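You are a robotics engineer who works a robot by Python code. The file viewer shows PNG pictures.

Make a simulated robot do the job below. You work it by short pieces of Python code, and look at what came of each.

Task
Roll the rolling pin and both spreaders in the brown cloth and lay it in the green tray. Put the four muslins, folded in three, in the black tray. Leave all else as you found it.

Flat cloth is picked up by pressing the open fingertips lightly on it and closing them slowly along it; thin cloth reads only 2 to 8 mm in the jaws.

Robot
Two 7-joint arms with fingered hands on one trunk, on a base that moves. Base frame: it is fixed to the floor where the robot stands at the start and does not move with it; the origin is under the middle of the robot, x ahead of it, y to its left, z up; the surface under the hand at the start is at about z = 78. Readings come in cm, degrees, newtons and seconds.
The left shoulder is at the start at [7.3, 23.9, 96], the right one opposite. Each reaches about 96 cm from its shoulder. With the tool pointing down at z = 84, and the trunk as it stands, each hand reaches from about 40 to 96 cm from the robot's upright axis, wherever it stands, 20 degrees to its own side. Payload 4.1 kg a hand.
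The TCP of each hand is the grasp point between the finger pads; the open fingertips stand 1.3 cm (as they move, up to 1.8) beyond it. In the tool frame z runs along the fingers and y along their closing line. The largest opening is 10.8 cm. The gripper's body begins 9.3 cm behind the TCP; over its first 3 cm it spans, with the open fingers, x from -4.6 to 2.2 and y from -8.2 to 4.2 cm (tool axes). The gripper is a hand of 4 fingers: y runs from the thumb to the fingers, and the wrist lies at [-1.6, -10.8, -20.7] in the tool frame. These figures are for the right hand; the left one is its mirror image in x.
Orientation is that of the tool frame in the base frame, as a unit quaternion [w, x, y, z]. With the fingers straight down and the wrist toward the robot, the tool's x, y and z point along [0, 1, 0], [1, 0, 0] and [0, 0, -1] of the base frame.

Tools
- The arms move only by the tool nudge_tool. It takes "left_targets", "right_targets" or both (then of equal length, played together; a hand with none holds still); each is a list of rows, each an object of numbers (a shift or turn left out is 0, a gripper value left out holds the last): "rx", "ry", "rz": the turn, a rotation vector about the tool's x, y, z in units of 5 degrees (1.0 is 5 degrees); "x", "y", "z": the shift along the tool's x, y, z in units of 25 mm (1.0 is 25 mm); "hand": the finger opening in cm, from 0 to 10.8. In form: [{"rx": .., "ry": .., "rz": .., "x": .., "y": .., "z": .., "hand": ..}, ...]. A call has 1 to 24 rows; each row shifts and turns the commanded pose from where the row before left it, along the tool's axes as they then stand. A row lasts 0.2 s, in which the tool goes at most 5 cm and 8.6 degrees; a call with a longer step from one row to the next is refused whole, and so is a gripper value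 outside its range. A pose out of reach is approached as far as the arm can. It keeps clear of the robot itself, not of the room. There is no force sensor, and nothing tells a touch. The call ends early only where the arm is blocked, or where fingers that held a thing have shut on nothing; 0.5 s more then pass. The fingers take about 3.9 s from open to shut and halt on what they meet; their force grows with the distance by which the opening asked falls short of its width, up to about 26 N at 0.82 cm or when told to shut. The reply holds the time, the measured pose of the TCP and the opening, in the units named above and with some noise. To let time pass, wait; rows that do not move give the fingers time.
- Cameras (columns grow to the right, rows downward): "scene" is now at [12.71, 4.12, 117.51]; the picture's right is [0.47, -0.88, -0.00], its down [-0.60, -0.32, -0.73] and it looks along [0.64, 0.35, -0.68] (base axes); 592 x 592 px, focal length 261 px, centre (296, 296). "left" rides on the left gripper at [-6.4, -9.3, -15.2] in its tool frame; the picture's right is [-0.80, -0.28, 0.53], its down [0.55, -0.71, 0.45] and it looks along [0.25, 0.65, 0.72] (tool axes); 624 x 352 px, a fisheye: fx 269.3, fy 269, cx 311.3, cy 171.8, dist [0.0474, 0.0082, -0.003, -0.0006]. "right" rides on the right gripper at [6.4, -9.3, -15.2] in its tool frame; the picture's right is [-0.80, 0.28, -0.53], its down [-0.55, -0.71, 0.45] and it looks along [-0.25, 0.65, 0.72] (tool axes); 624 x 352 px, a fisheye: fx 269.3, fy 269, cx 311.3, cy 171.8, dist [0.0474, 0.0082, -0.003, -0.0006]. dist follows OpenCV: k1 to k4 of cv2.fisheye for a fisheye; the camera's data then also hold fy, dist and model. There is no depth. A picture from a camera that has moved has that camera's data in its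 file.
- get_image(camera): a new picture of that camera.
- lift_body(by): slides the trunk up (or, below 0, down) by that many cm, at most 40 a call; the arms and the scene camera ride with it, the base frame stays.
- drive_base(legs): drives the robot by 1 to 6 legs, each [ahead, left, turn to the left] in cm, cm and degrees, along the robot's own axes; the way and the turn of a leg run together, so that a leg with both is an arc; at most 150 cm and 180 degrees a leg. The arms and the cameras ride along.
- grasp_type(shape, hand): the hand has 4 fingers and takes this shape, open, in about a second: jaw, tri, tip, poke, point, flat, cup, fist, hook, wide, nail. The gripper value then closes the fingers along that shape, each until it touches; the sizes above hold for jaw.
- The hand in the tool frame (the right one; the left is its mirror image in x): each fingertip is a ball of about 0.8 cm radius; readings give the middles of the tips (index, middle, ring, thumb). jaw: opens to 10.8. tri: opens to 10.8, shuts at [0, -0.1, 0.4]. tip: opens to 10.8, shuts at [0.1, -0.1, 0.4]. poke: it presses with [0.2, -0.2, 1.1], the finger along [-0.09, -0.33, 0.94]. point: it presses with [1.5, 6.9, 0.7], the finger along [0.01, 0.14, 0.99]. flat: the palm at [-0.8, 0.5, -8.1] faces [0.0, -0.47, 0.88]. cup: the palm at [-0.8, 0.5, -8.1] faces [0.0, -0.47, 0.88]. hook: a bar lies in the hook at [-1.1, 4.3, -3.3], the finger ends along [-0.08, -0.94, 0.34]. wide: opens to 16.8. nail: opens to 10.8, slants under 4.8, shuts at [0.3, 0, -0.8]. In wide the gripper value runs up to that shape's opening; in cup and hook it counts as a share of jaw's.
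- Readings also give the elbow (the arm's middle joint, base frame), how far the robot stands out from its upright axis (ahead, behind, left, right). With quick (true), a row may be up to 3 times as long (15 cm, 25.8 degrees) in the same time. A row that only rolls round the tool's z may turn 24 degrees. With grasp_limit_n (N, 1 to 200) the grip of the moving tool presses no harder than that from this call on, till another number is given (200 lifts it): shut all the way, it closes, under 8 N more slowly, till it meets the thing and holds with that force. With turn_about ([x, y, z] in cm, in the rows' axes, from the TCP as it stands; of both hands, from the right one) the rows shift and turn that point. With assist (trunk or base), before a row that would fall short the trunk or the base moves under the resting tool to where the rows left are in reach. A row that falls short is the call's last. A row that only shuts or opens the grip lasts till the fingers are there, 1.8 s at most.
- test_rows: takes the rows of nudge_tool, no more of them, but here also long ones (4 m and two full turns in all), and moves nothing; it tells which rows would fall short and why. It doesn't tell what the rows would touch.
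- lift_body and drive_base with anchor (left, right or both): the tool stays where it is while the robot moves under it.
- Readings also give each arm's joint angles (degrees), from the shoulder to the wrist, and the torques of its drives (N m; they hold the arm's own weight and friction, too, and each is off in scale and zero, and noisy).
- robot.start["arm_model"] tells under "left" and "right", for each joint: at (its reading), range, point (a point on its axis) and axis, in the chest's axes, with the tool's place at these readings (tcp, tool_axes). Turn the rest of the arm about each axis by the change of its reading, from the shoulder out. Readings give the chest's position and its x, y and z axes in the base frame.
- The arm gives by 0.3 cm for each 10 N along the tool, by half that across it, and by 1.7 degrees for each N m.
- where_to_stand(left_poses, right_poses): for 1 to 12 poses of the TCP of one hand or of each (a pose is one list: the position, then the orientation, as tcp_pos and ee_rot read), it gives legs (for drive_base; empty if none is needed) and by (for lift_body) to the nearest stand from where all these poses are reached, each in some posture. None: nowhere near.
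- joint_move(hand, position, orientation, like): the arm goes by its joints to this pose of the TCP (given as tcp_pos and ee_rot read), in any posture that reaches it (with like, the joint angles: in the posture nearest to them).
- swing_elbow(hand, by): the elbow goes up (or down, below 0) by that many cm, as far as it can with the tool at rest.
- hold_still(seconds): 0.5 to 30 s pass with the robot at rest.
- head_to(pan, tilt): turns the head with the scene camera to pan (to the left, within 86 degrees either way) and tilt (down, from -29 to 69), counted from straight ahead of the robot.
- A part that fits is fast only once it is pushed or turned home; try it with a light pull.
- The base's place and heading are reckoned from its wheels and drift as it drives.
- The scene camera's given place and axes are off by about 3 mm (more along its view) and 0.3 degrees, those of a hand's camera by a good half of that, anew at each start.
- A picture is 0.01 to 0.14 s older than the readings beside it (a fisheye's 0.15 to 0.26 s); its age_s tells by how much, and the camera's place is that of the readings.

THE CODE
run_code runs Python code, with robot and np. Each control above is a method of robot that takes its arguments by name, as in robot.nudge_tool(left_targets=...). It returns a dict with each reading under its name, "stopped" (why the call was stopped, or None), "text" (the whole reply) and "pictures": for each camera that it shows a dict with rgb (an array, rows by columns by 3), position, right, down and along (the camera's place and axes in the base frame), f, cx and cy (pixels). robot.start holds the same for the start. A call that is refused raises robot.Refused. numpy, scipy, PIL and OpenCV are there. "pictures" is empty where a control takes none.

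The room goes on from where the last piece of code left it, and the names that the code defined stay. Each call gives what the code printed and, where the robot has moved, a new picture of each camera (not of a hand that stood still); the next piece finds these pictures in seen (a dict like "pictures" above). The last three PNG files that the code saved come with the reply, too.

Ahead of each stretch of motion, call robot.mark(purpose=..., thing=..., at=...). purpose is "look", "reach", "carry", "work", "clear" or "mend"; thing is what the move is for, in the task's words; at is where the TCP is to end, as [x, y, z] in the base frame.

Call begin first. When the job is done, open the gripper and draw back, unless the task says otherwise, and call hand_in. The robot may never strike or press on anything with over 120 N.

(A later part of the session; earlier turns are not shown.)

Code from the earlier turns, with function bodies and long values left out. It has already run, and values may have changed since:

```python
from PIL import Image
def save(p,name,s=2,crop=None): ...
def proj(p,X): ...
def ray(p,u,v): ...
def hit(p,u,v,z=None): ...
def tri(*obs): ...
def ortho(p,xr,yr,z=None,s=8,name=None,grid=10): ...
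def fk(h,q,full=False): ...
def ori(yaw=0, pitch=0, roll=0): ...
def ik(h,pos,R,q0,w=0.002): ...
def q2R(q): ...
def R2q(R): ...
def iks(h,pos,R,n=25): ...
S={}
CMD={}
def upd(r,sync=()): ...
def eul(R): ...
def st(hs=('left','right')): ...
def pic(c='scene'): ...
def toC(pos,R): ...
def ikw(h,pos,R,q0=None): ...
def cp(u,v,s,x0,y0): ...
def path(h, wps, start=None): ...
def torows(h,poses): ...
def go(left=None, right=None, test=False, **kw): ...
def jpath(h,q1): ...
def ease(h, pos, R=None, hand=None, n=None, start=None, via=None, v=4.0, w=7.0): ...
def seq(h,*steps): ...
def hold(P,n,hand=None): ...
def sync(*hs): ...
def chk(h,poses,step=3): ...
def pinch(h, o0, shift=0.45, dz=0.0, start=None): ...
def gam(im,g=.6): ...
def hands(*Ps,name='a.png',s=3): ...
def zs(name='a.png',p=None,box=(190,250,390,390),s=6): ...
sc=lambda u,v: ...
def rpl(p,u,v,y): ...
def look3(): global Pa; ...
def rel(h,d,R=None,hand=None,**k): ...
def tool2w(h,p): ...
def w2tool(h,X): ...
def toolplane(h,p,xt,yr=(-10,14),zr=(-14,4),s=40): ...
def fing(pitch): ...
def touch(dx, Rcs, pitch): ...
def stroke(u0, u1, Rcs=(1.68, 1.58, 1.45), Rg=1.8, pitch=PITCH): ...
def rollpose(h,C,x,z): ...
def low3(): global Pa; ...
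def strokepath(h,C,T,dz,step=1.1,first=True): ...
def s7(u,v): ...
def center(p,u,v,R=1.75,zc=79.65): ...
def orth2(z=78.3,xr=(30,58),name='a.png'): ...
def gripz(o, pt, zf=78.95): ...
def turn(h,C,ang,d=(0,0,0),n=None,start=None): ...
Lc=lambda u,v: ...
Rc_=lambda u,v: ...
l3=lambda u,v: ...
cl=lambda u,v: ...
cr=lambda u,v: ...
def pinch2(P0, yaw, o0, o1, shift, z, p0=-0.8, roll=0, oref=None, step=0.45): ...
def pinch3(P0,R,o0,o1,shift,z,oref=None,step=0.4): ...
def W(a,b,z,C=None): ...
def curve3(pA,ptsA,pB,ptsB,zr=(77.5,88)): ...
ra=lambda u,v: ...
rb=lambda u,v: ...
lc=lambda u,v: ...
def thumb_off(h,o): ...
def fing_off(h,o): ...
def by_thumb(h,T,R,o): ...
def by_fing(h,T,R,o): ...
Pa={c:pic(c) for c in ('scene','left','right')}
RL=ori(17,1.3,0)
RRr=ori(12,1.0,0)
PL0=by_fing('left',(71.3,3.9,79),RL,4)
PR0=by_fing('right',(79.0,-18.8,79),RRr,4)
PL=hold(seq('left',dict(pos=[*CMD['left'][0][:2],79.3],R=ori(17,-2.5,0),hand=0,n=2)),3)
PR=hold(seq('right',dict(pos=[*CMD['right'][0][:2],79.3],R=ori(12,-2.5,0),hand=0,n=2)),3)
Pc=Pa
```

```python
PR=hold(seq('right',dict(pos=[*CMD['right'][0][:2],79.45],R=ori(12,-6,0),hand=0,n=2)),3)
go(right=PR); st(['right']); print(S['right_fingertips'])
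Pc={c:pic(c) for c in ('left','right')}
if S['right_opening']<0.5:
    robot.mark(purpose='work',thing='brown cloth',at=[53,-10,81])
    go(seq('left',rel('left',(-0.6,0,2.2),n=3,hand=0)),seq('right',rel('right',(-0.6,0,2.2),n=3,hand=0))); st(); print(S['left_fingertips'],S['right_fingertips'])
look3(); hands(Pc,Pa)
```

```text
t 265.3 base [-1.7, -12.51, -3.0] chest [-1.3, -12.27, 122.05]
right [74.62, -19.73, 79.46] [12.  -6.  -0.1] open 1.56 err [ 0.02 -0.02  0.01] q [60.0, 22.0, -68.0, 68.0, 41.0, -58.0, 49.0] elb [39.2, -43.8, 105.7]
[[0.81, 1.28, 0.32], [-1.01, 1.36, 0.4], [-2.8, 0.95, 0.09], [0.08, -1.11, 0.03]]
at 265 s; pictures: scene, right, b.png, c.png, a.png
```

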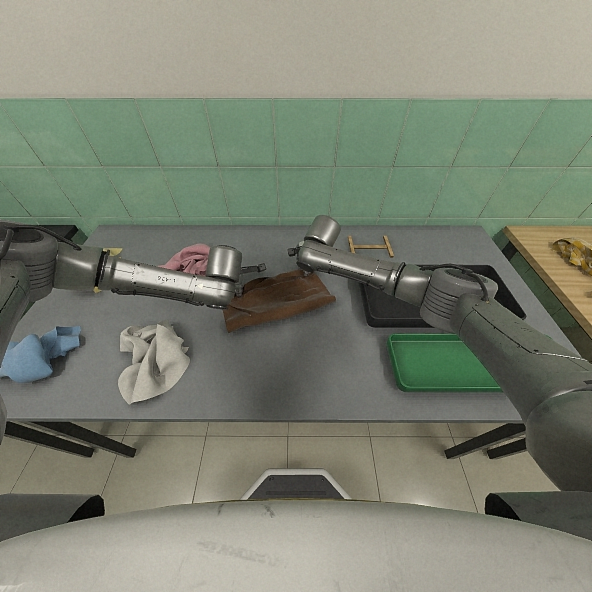

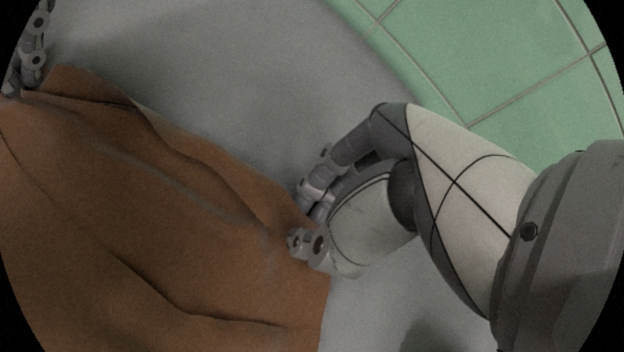

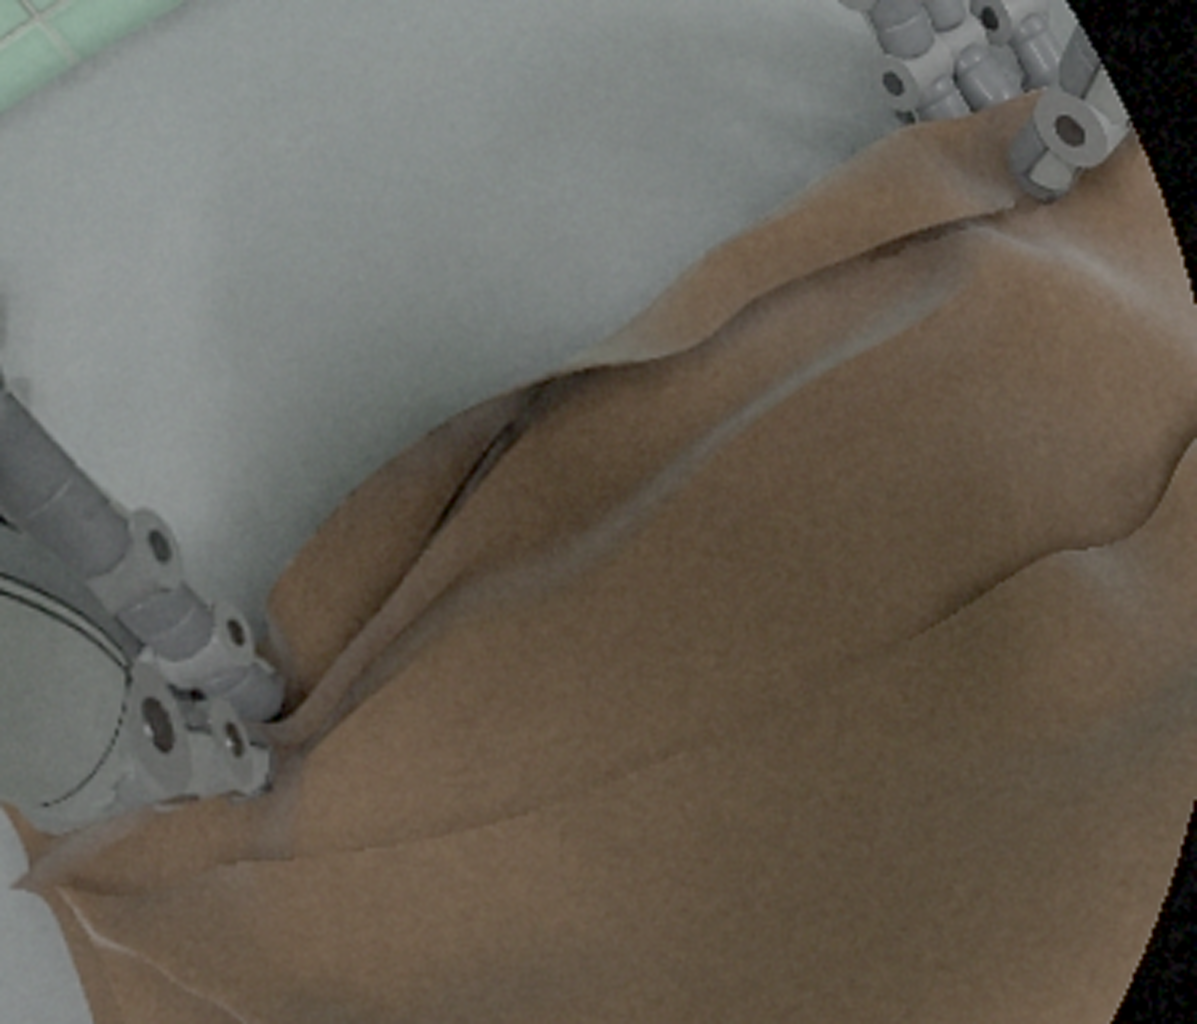

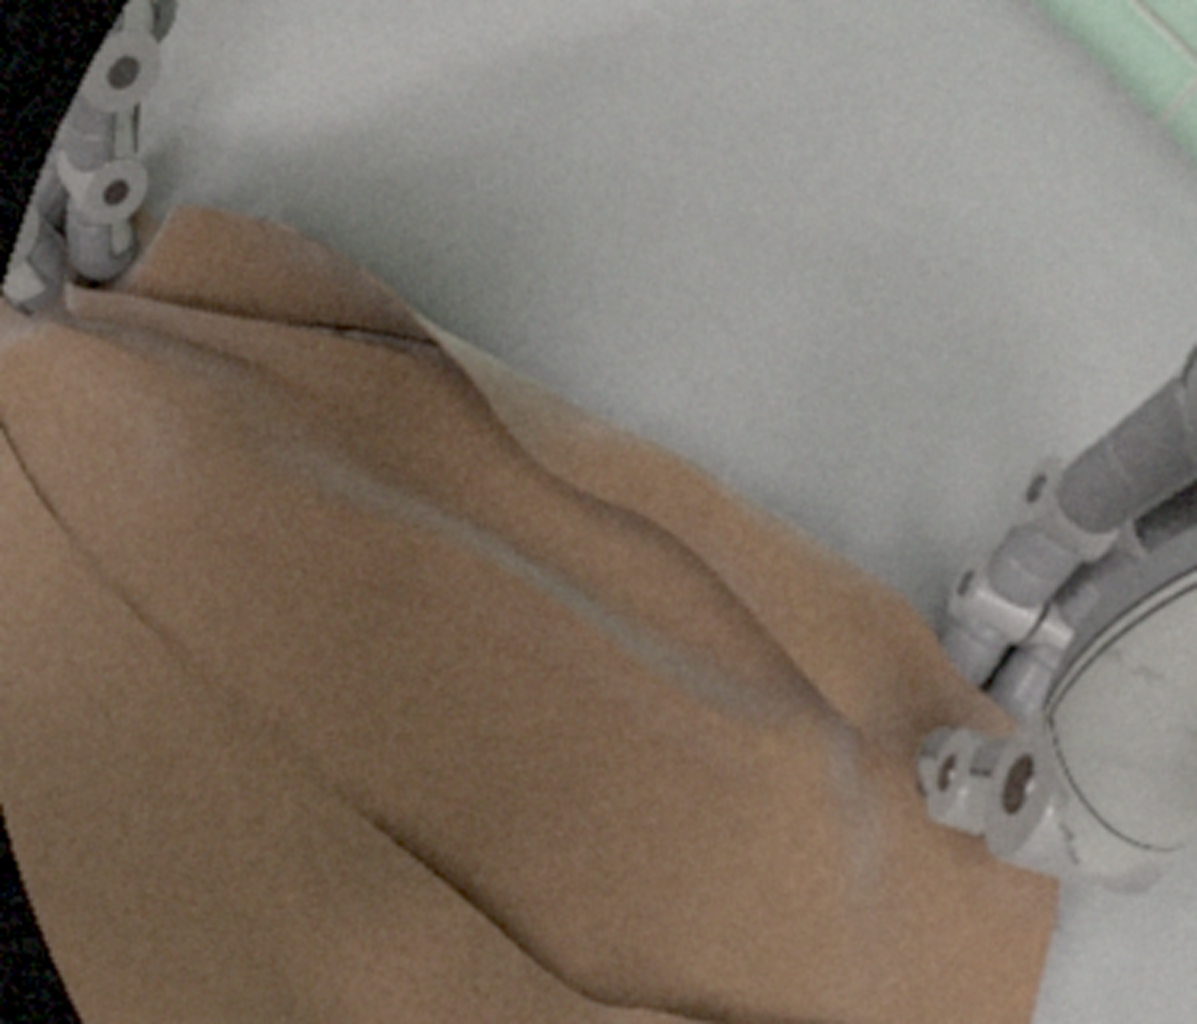

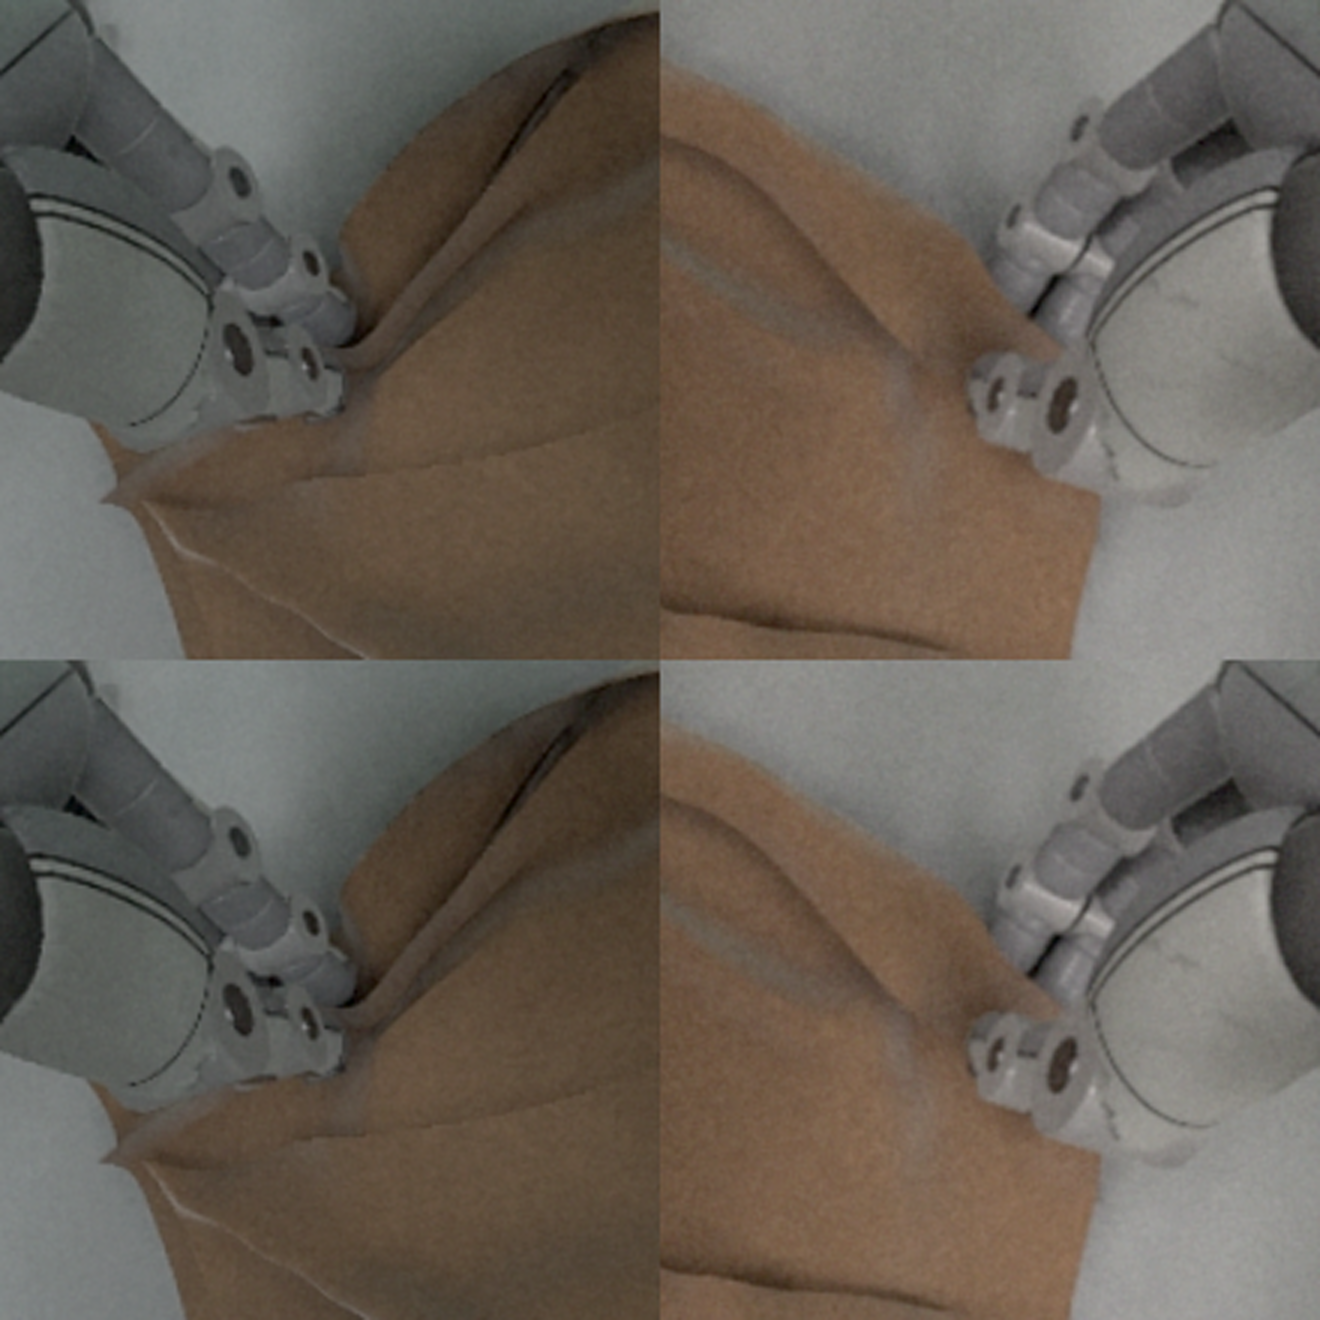

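```python
PR=hold(seq('right',dict(pos=[*CMD['right'][0][:2],79.35],R=ori(12,-3,0),hand=0,n=1)),3)
go(right=PR,grasp_limit_n=9); st(['right']); print(S['right_fingertips'])
Pc=Pa; look3(); hands(Pc,Pa)
```

```text
t 266.6 base [-1.7, -12.51, -3.0] chest [-1.32, -12.27, 122.05]
right [74.61, -19.75, 79.38] [12.  -3.3  0.3] open 1.01 err [ 0.01 -0.04  0.03] q [58.0, 23.0, -68.0, 70.0, 37.0, -57.0, 51.0] elb [38.6, -44.6, 105.0]
[[0.96, 1.04, 0.31], [-0.97, 1.06, 0.34], [-2.72, 0.81, 0.14], [0.17, -0.59, 0.08]]
at 267 s; pictures: scene, right, b.png, c.png, a.png
```

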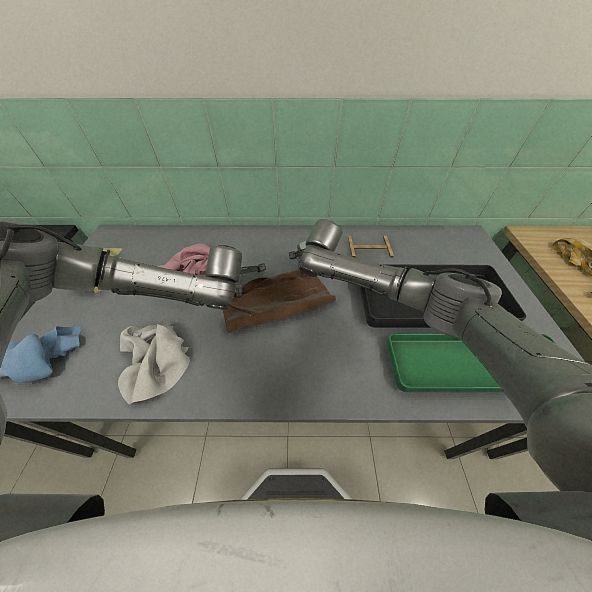

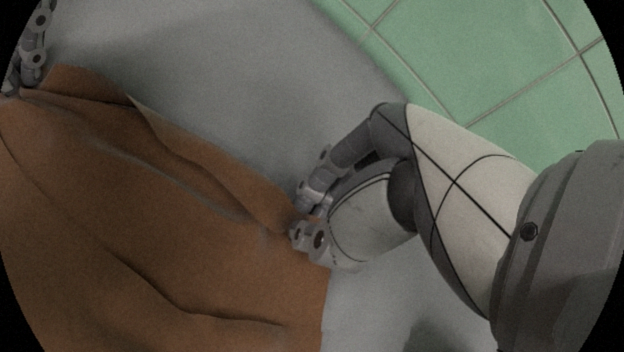

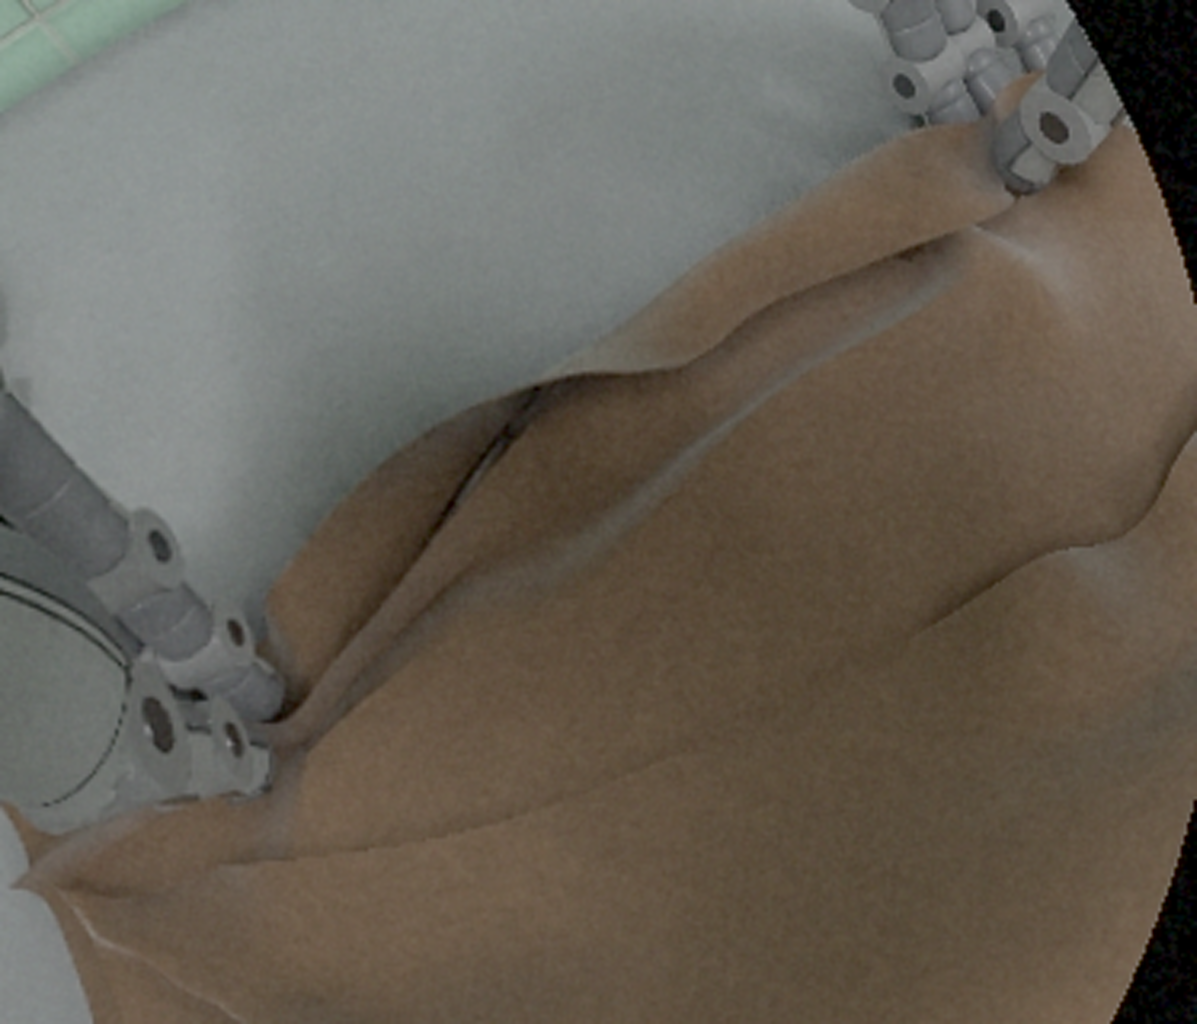

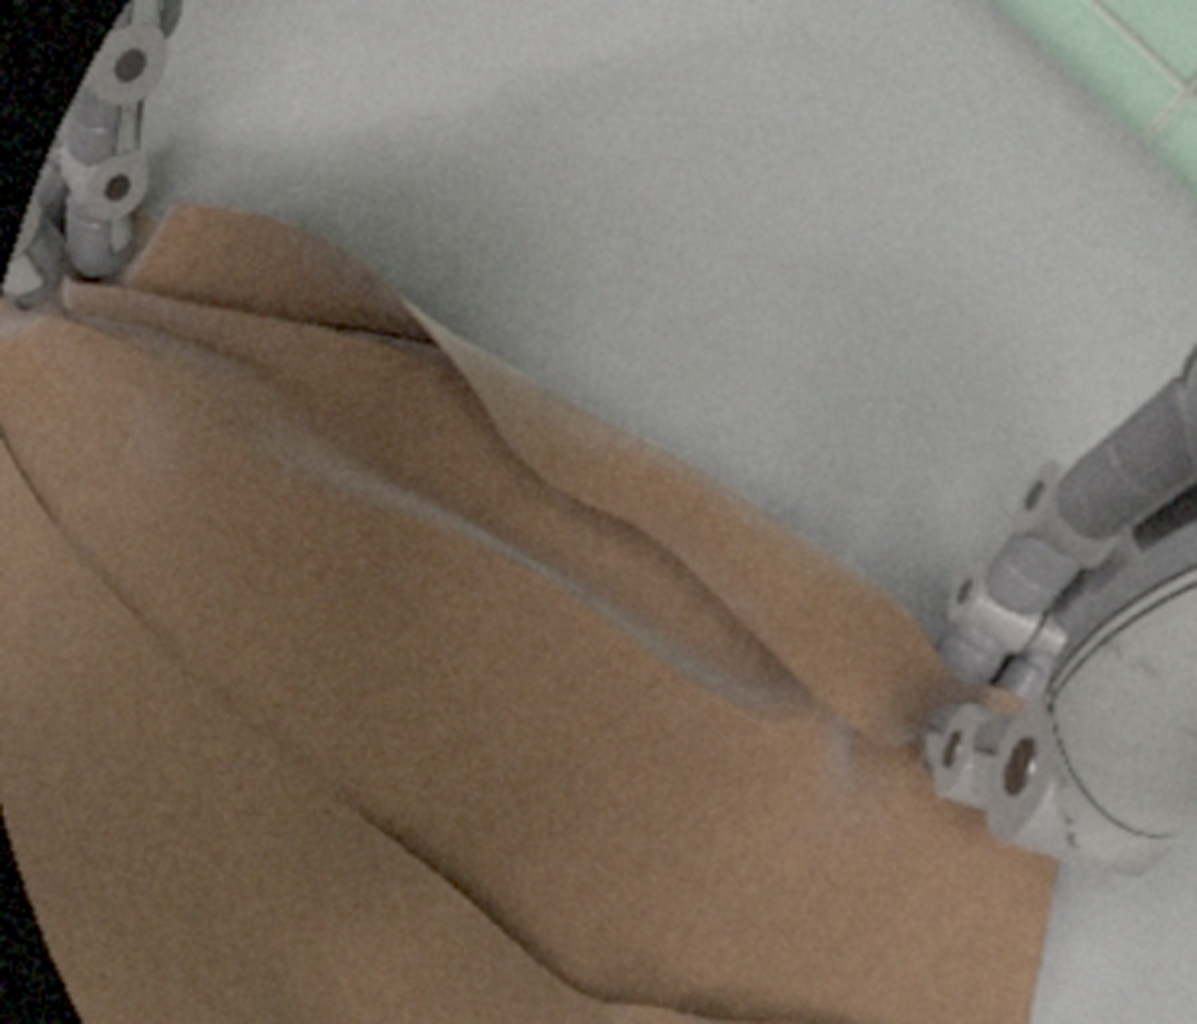

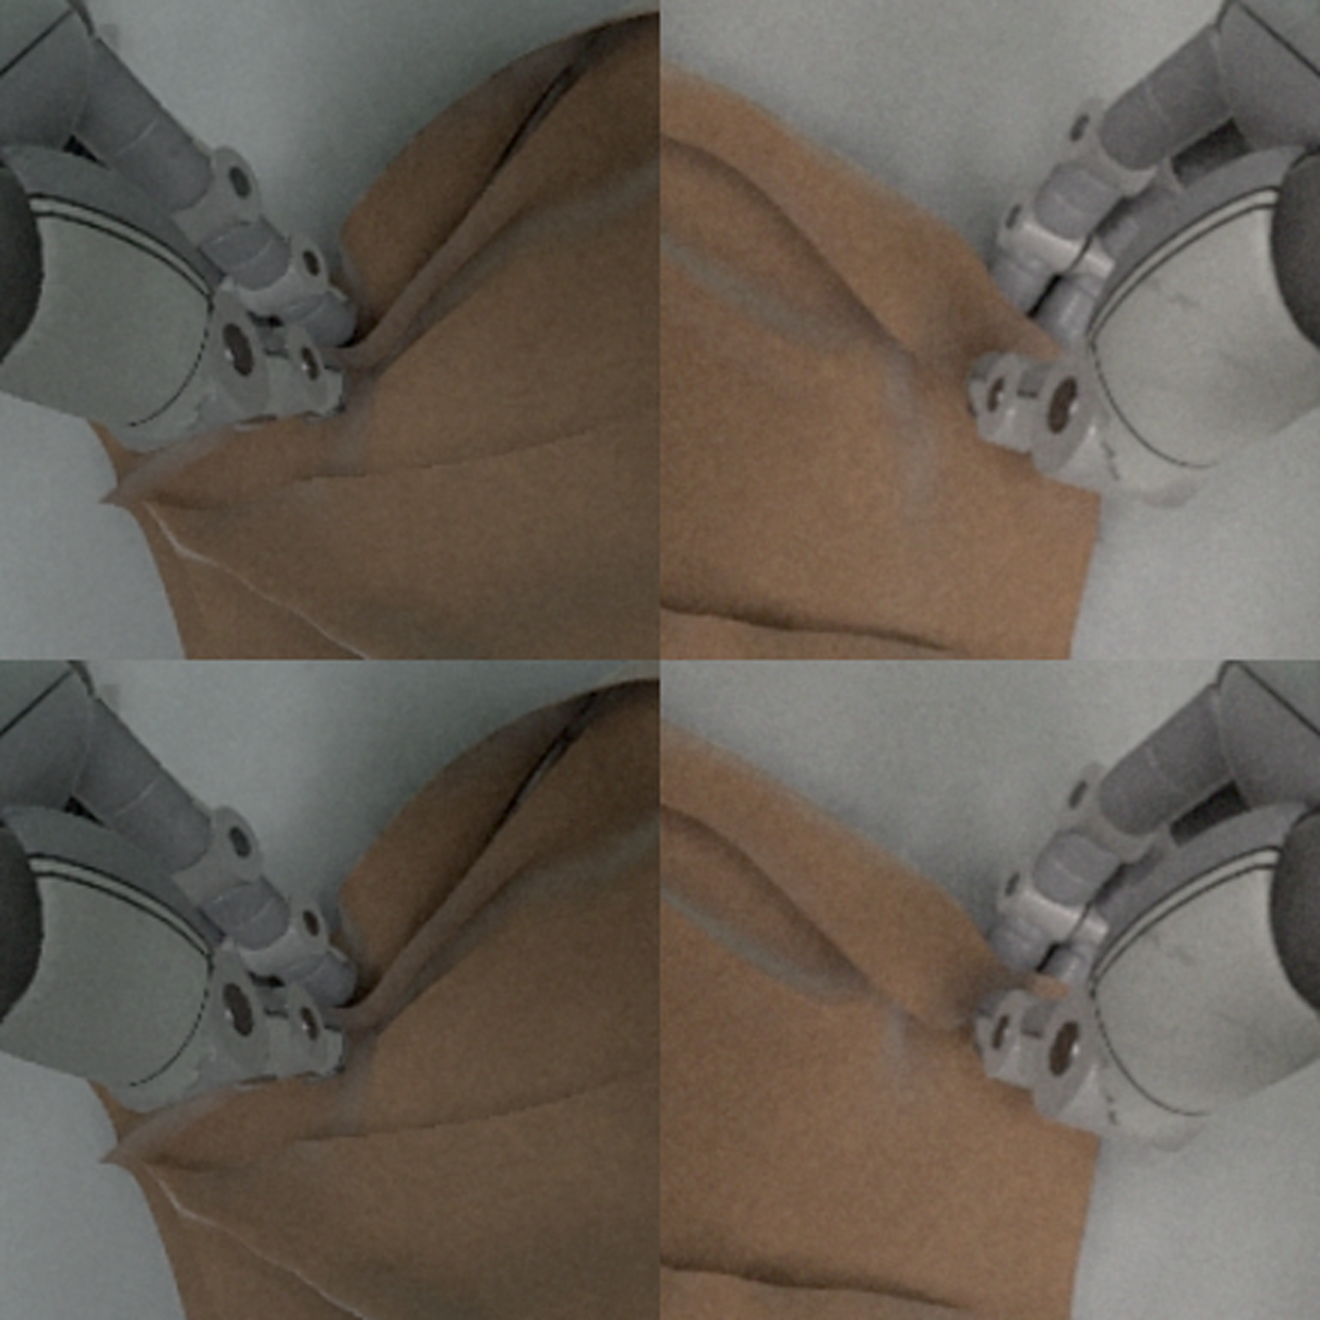

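```python
robot.mark(purpose='work',thing='brown cloth',at=[53,-10,81])
go(seq('left',rel('left',(-0.6,0,2.4),n=4,hand=0)),seq('right',rel('right',(-0.8,0,2.6),n=4,hand=0))); st(); print(S['left_fingertips'],S['right_fingertips'])
look3(); hands(Pa)
```

```text
t 267.9 base [-1.7, -12.51, -3.0] chest [-1.26, -12.26, 122.05]
left [66.36, 2.57, 81.81] [17.2 -2.5 -0.1] open 0.0 err [-0.06  0.02 -0.09] q [72.0, 48.0, -100.0, 104.0, 36.0, -68.0, 113.0] elb [41.8, 28.8, 117.7]
right [73.83, -19.74, 81.94] [11.9 -2.9 -0. ] open 0.55 err [ 0.03 -0.03 -0.01] q [58.0, 25.0, -66.0, 76.0, 37.0, -60.0, 53.0] elb [38.6, -46.0, 105.6]
[[-0.93, 0.41, 0.48], [0.91, 0.42, 0.48], [2.78, 0.02, -0.04], [-0.13, -0.87, 0.48]] [[0.82, 0.9, 0.43], [-0.87, 0.91, 0.36], [-2.82, 0.47, 0.12], [0.17, -0.66, 0.19]]
at 268 s; pictures: scene, right, left, b.png, c.png, a.png
```

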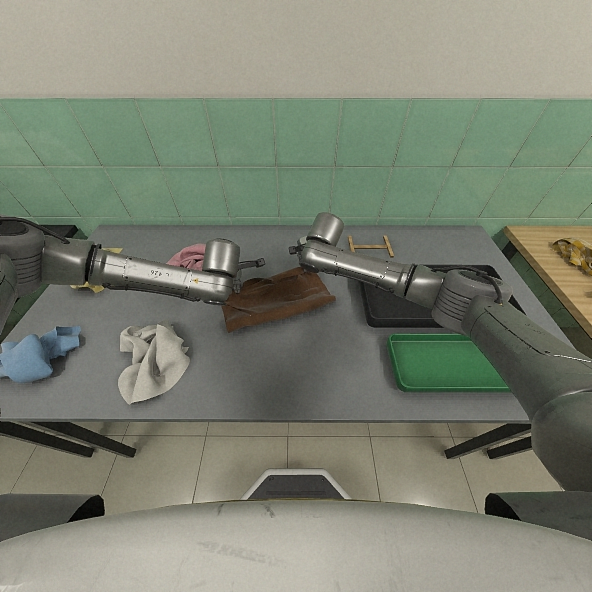

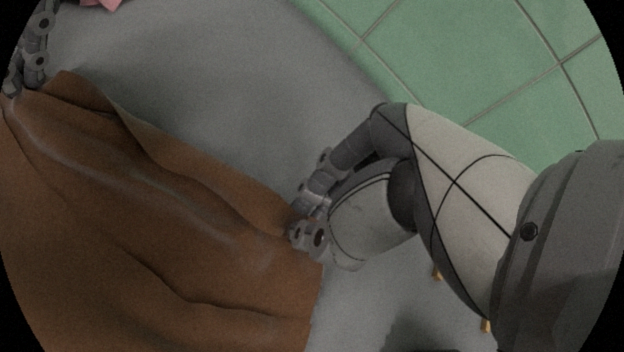

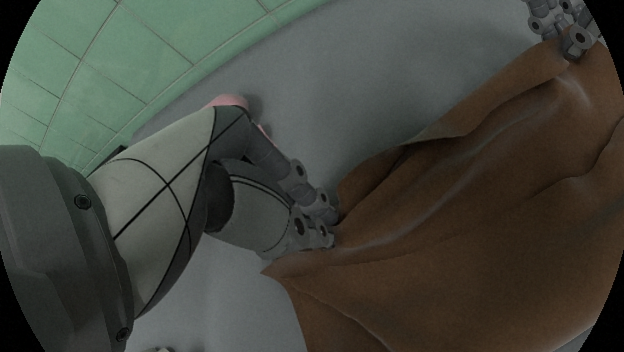

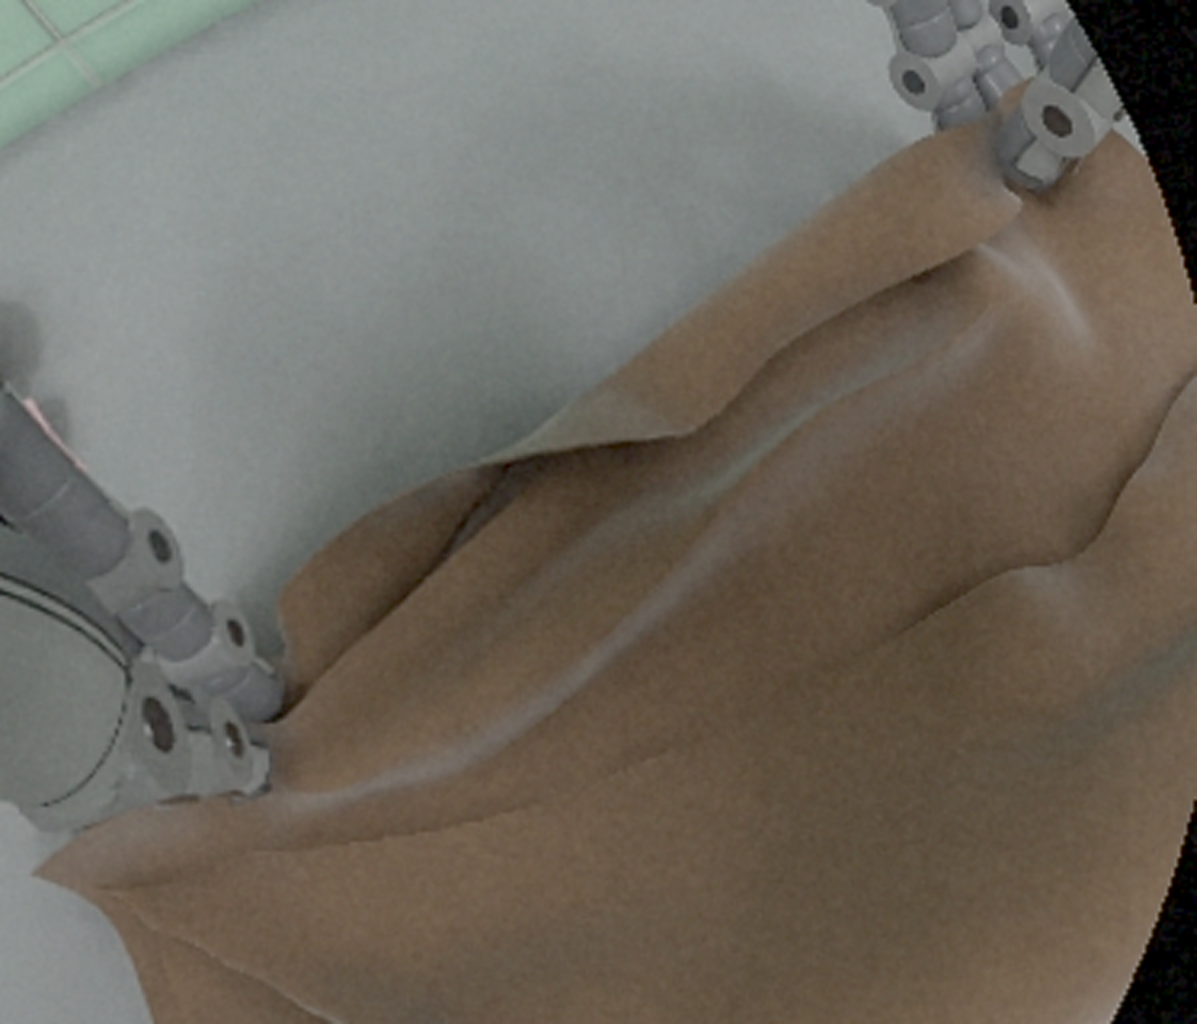

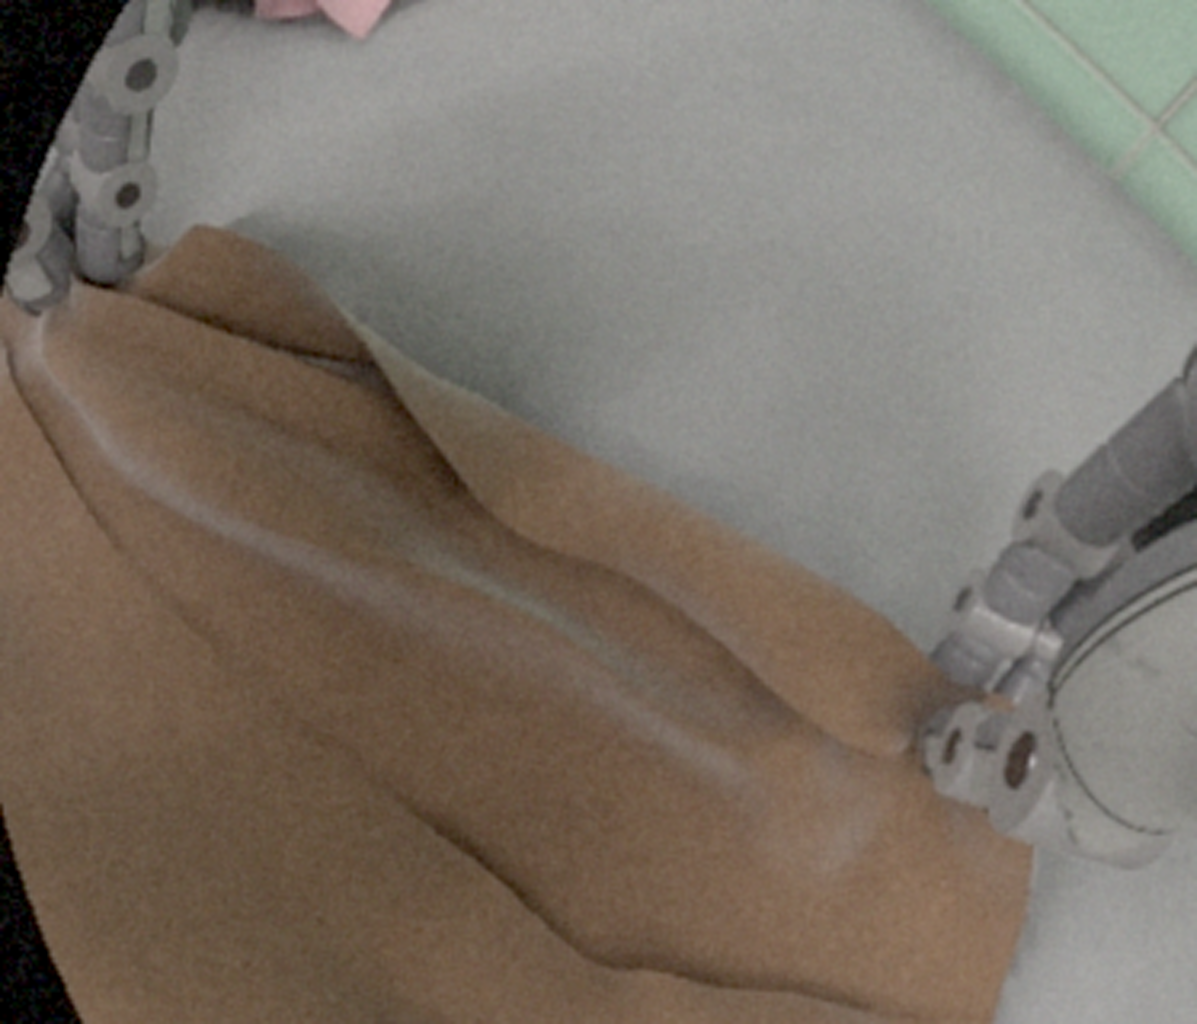

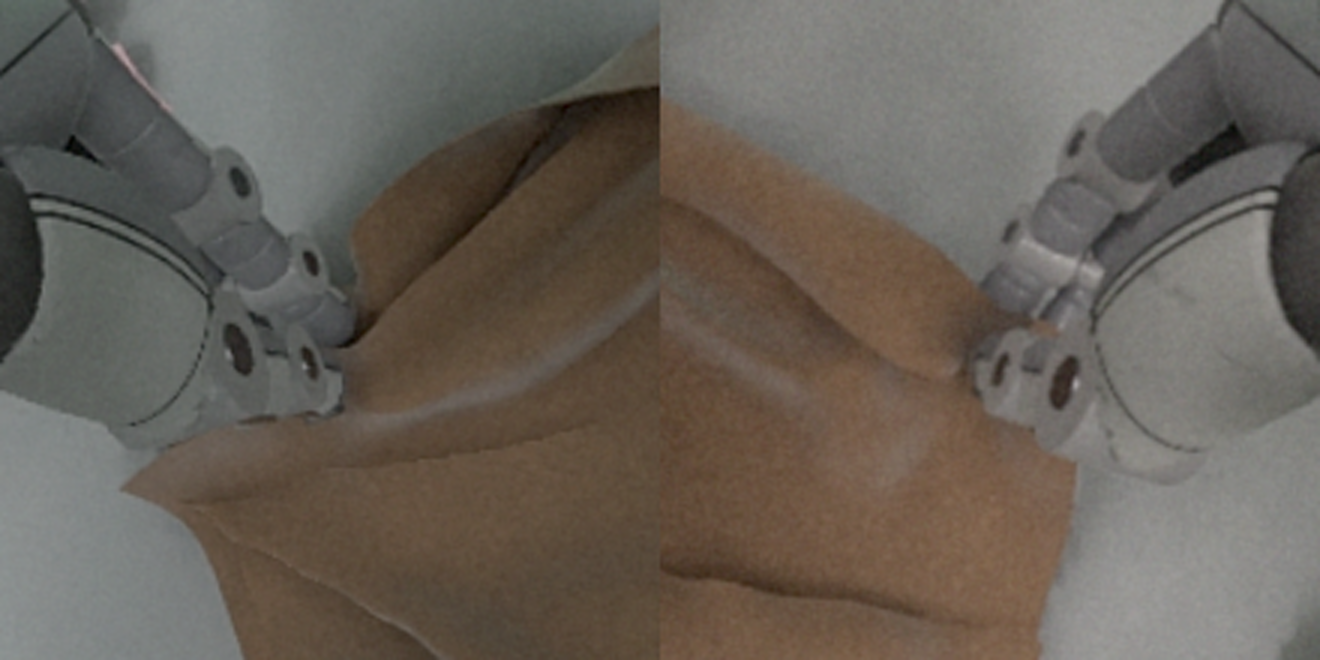

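```python
YW=11.5; ux=np.array([np.cos(np.radians(YW)),np.sin(np.radians(YW)),0]); uy=np.array([-ux[1],ux[0],0]); C0=np.array([57.4,-10.0,0])
for h in ('left','right'): print(h,((CMD[h][0]-C0)@ux).round(1),((CMD[h][0]-C0)@uy).round(1))
PL=seq('left',dict(pos=W(-2.3,10.4,83.0),R=ori(11,8,0),via=[W(8,10.4,87.2),W(1.0,10.4,87.6)],n=13))
PR=seq('right',dict(pos=W(-3.8,-12.9,82.0),R=ori(11,12,0),via=[W(10.5,-12.8,90),W(-0.5,-12.8,90.5)],n=13))
for a,b in list(zip(PL,PR))[::2]: print(((a[0]-C0)@ux).round(1),a[0][2].round(1),((b[0]-C0)@ux).round(1),b[0][2].round(1),np.linalg.norm(a[0]-b[0]).round(1))
go(PL,PR); st(); Pa={c:pic(c) for c in ('scene','left','right')}
zs(p=Pa['scene'],box=(200,255,360,365),s=7.5); save(gam(Pa['left']['rgb']),'b.png',3.2,(250,32,624,352)); save(gam(Pa['right']['rgb']),'c.png',3.2,(0,32,374,352))
```

```text
left 11.3 10.5
right 14.1 -12.8
11.0 82.5 13.7 82.8 23.4
9.1 84.4 11.3 85.8 23.4
6.7 85.7 7.9 87.7 23.3
4.1 86.2 4.1 88.2 23.3
1.4 85.8 0.5 87.1 23.3
-0.9 84.5 -2.4 84.5 23.3
-2.3 83.0 -3.8 82.0 23.4
t 271.7 base [-1.7, -12.51, -3.0] chest [-1.41, -12.32, 122.03]
left [53.1, -0.3, 82.91] [11.1  8.2  0.2] open 0.0 err [ 0.03 -0.03 -0.09] q [67.0, 49.0, -107.0, 128.0, 13.0, -89.0, 127.0] elb [40.4, 30.1, 114.7]
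right [56.17, -23.45, 82.03] [10.9 12.1 -0. ] open 0.55 err [-0.08 -0.05  0.03] q [36.0, 40.0, -69.0, 117.0, 0.0, -69.0, 74.0] elb [26.3, -58.0, 98.7]
at 272 s; pictures: scene, right, left, a.png, b.png, c.png
```

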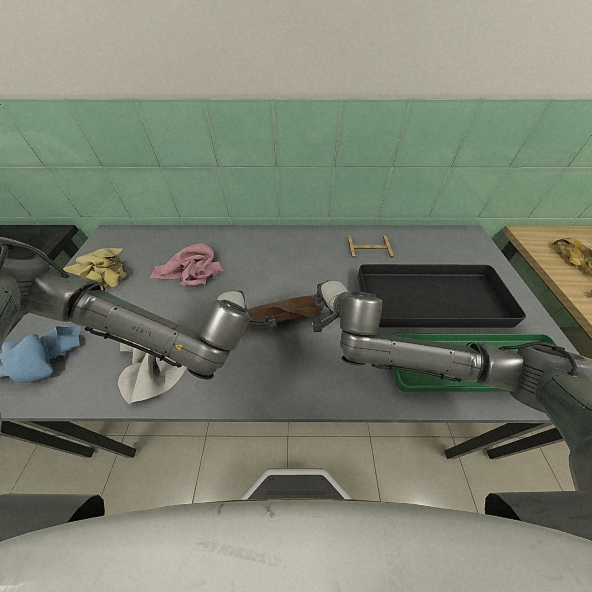

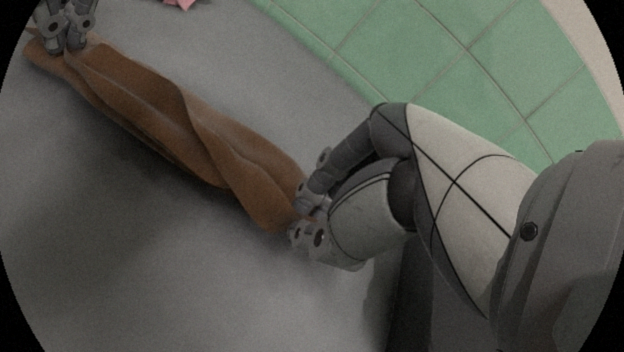

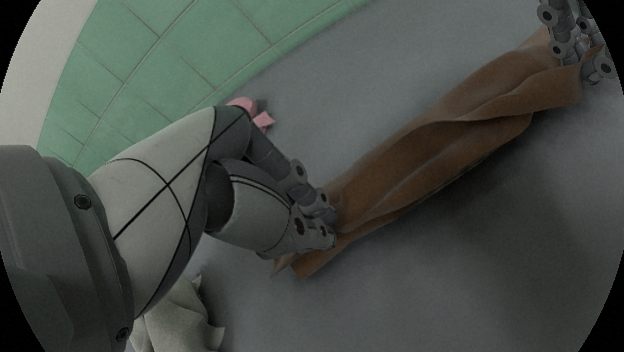

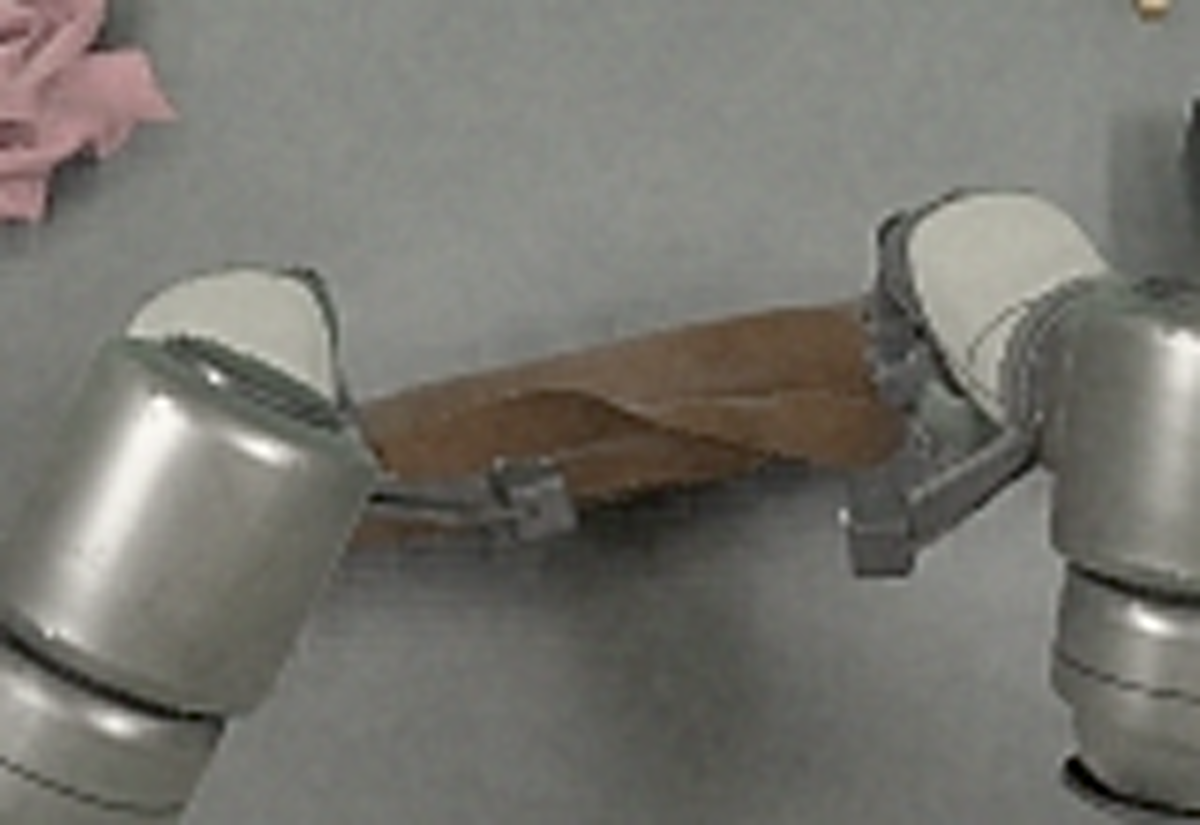

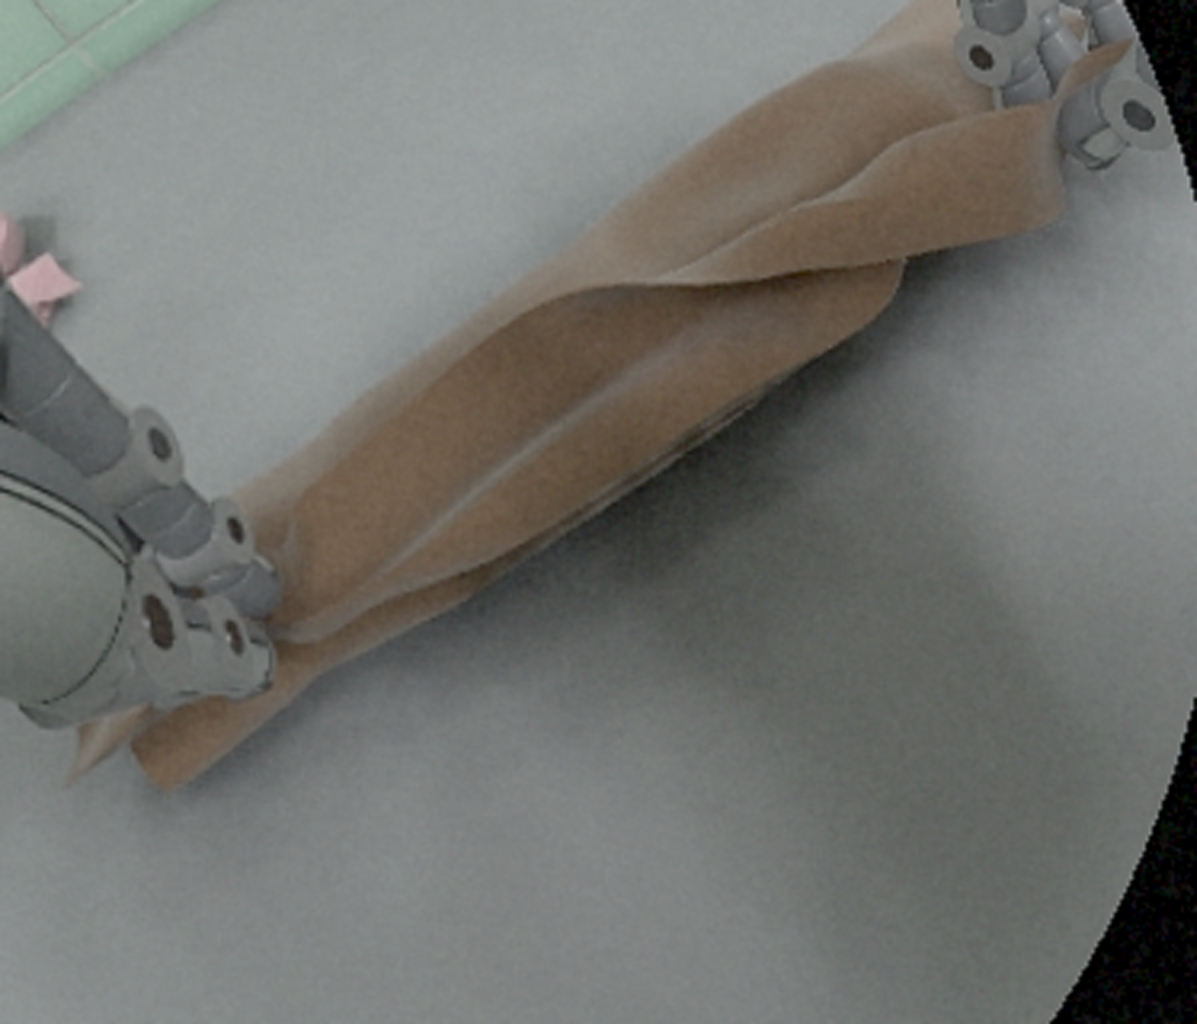

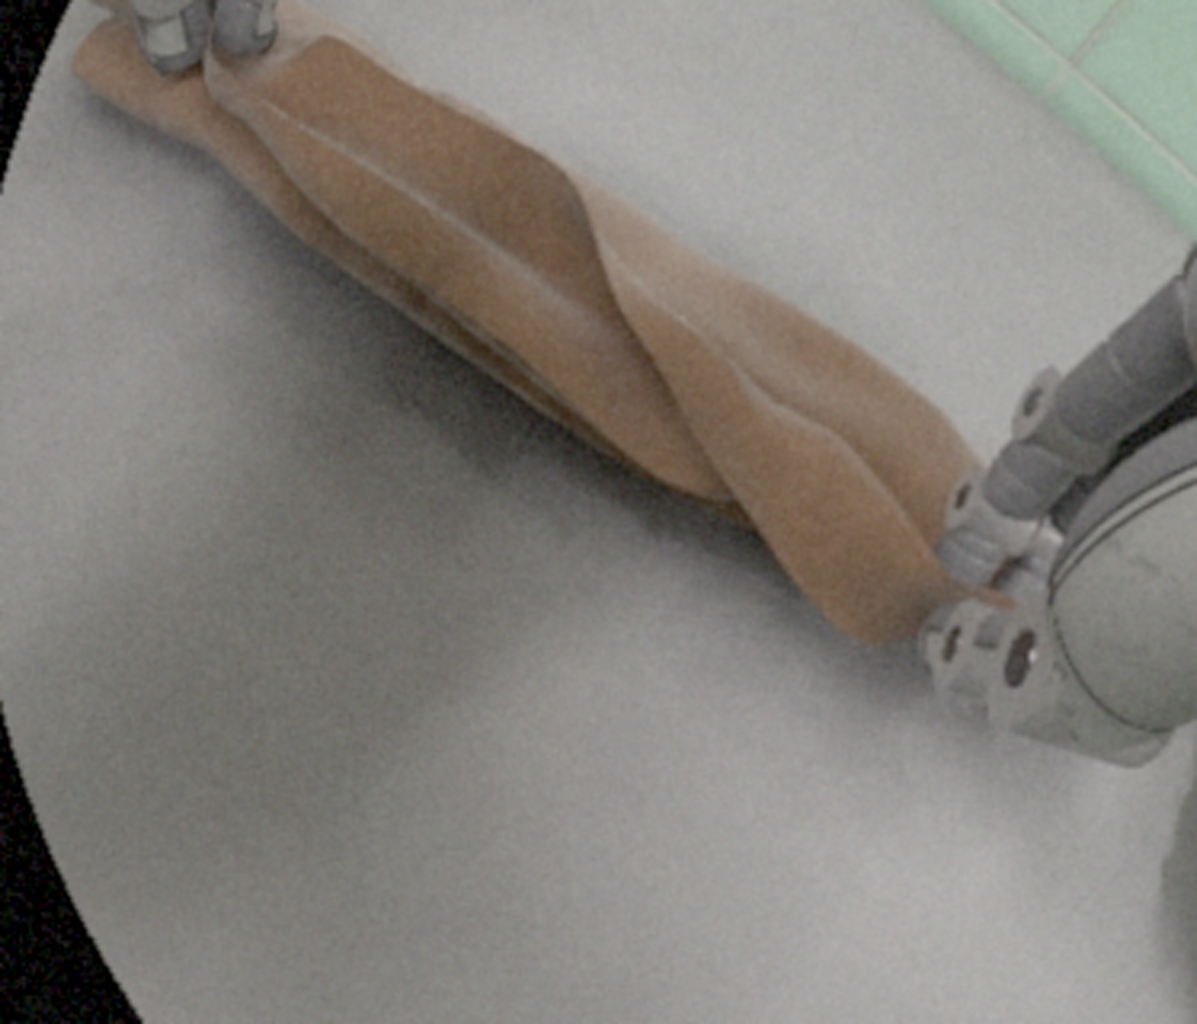

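```python
a=ortho(Pa['left'],(48,68),(-32,10),z=79.3,s=26,grid=2); b=ortho(Pa['right'],(48,68),(-32,10),z=79.3,s=26,grid=2); c=ortho(Pa['scene'],(48,68),(-32,10),z=79.3,s=26,grid=2)
Image.fromarray(gam(np.vstack([a,b,c]))).save('a.png')
```

```text
at 272 s; pictures: a.png
```

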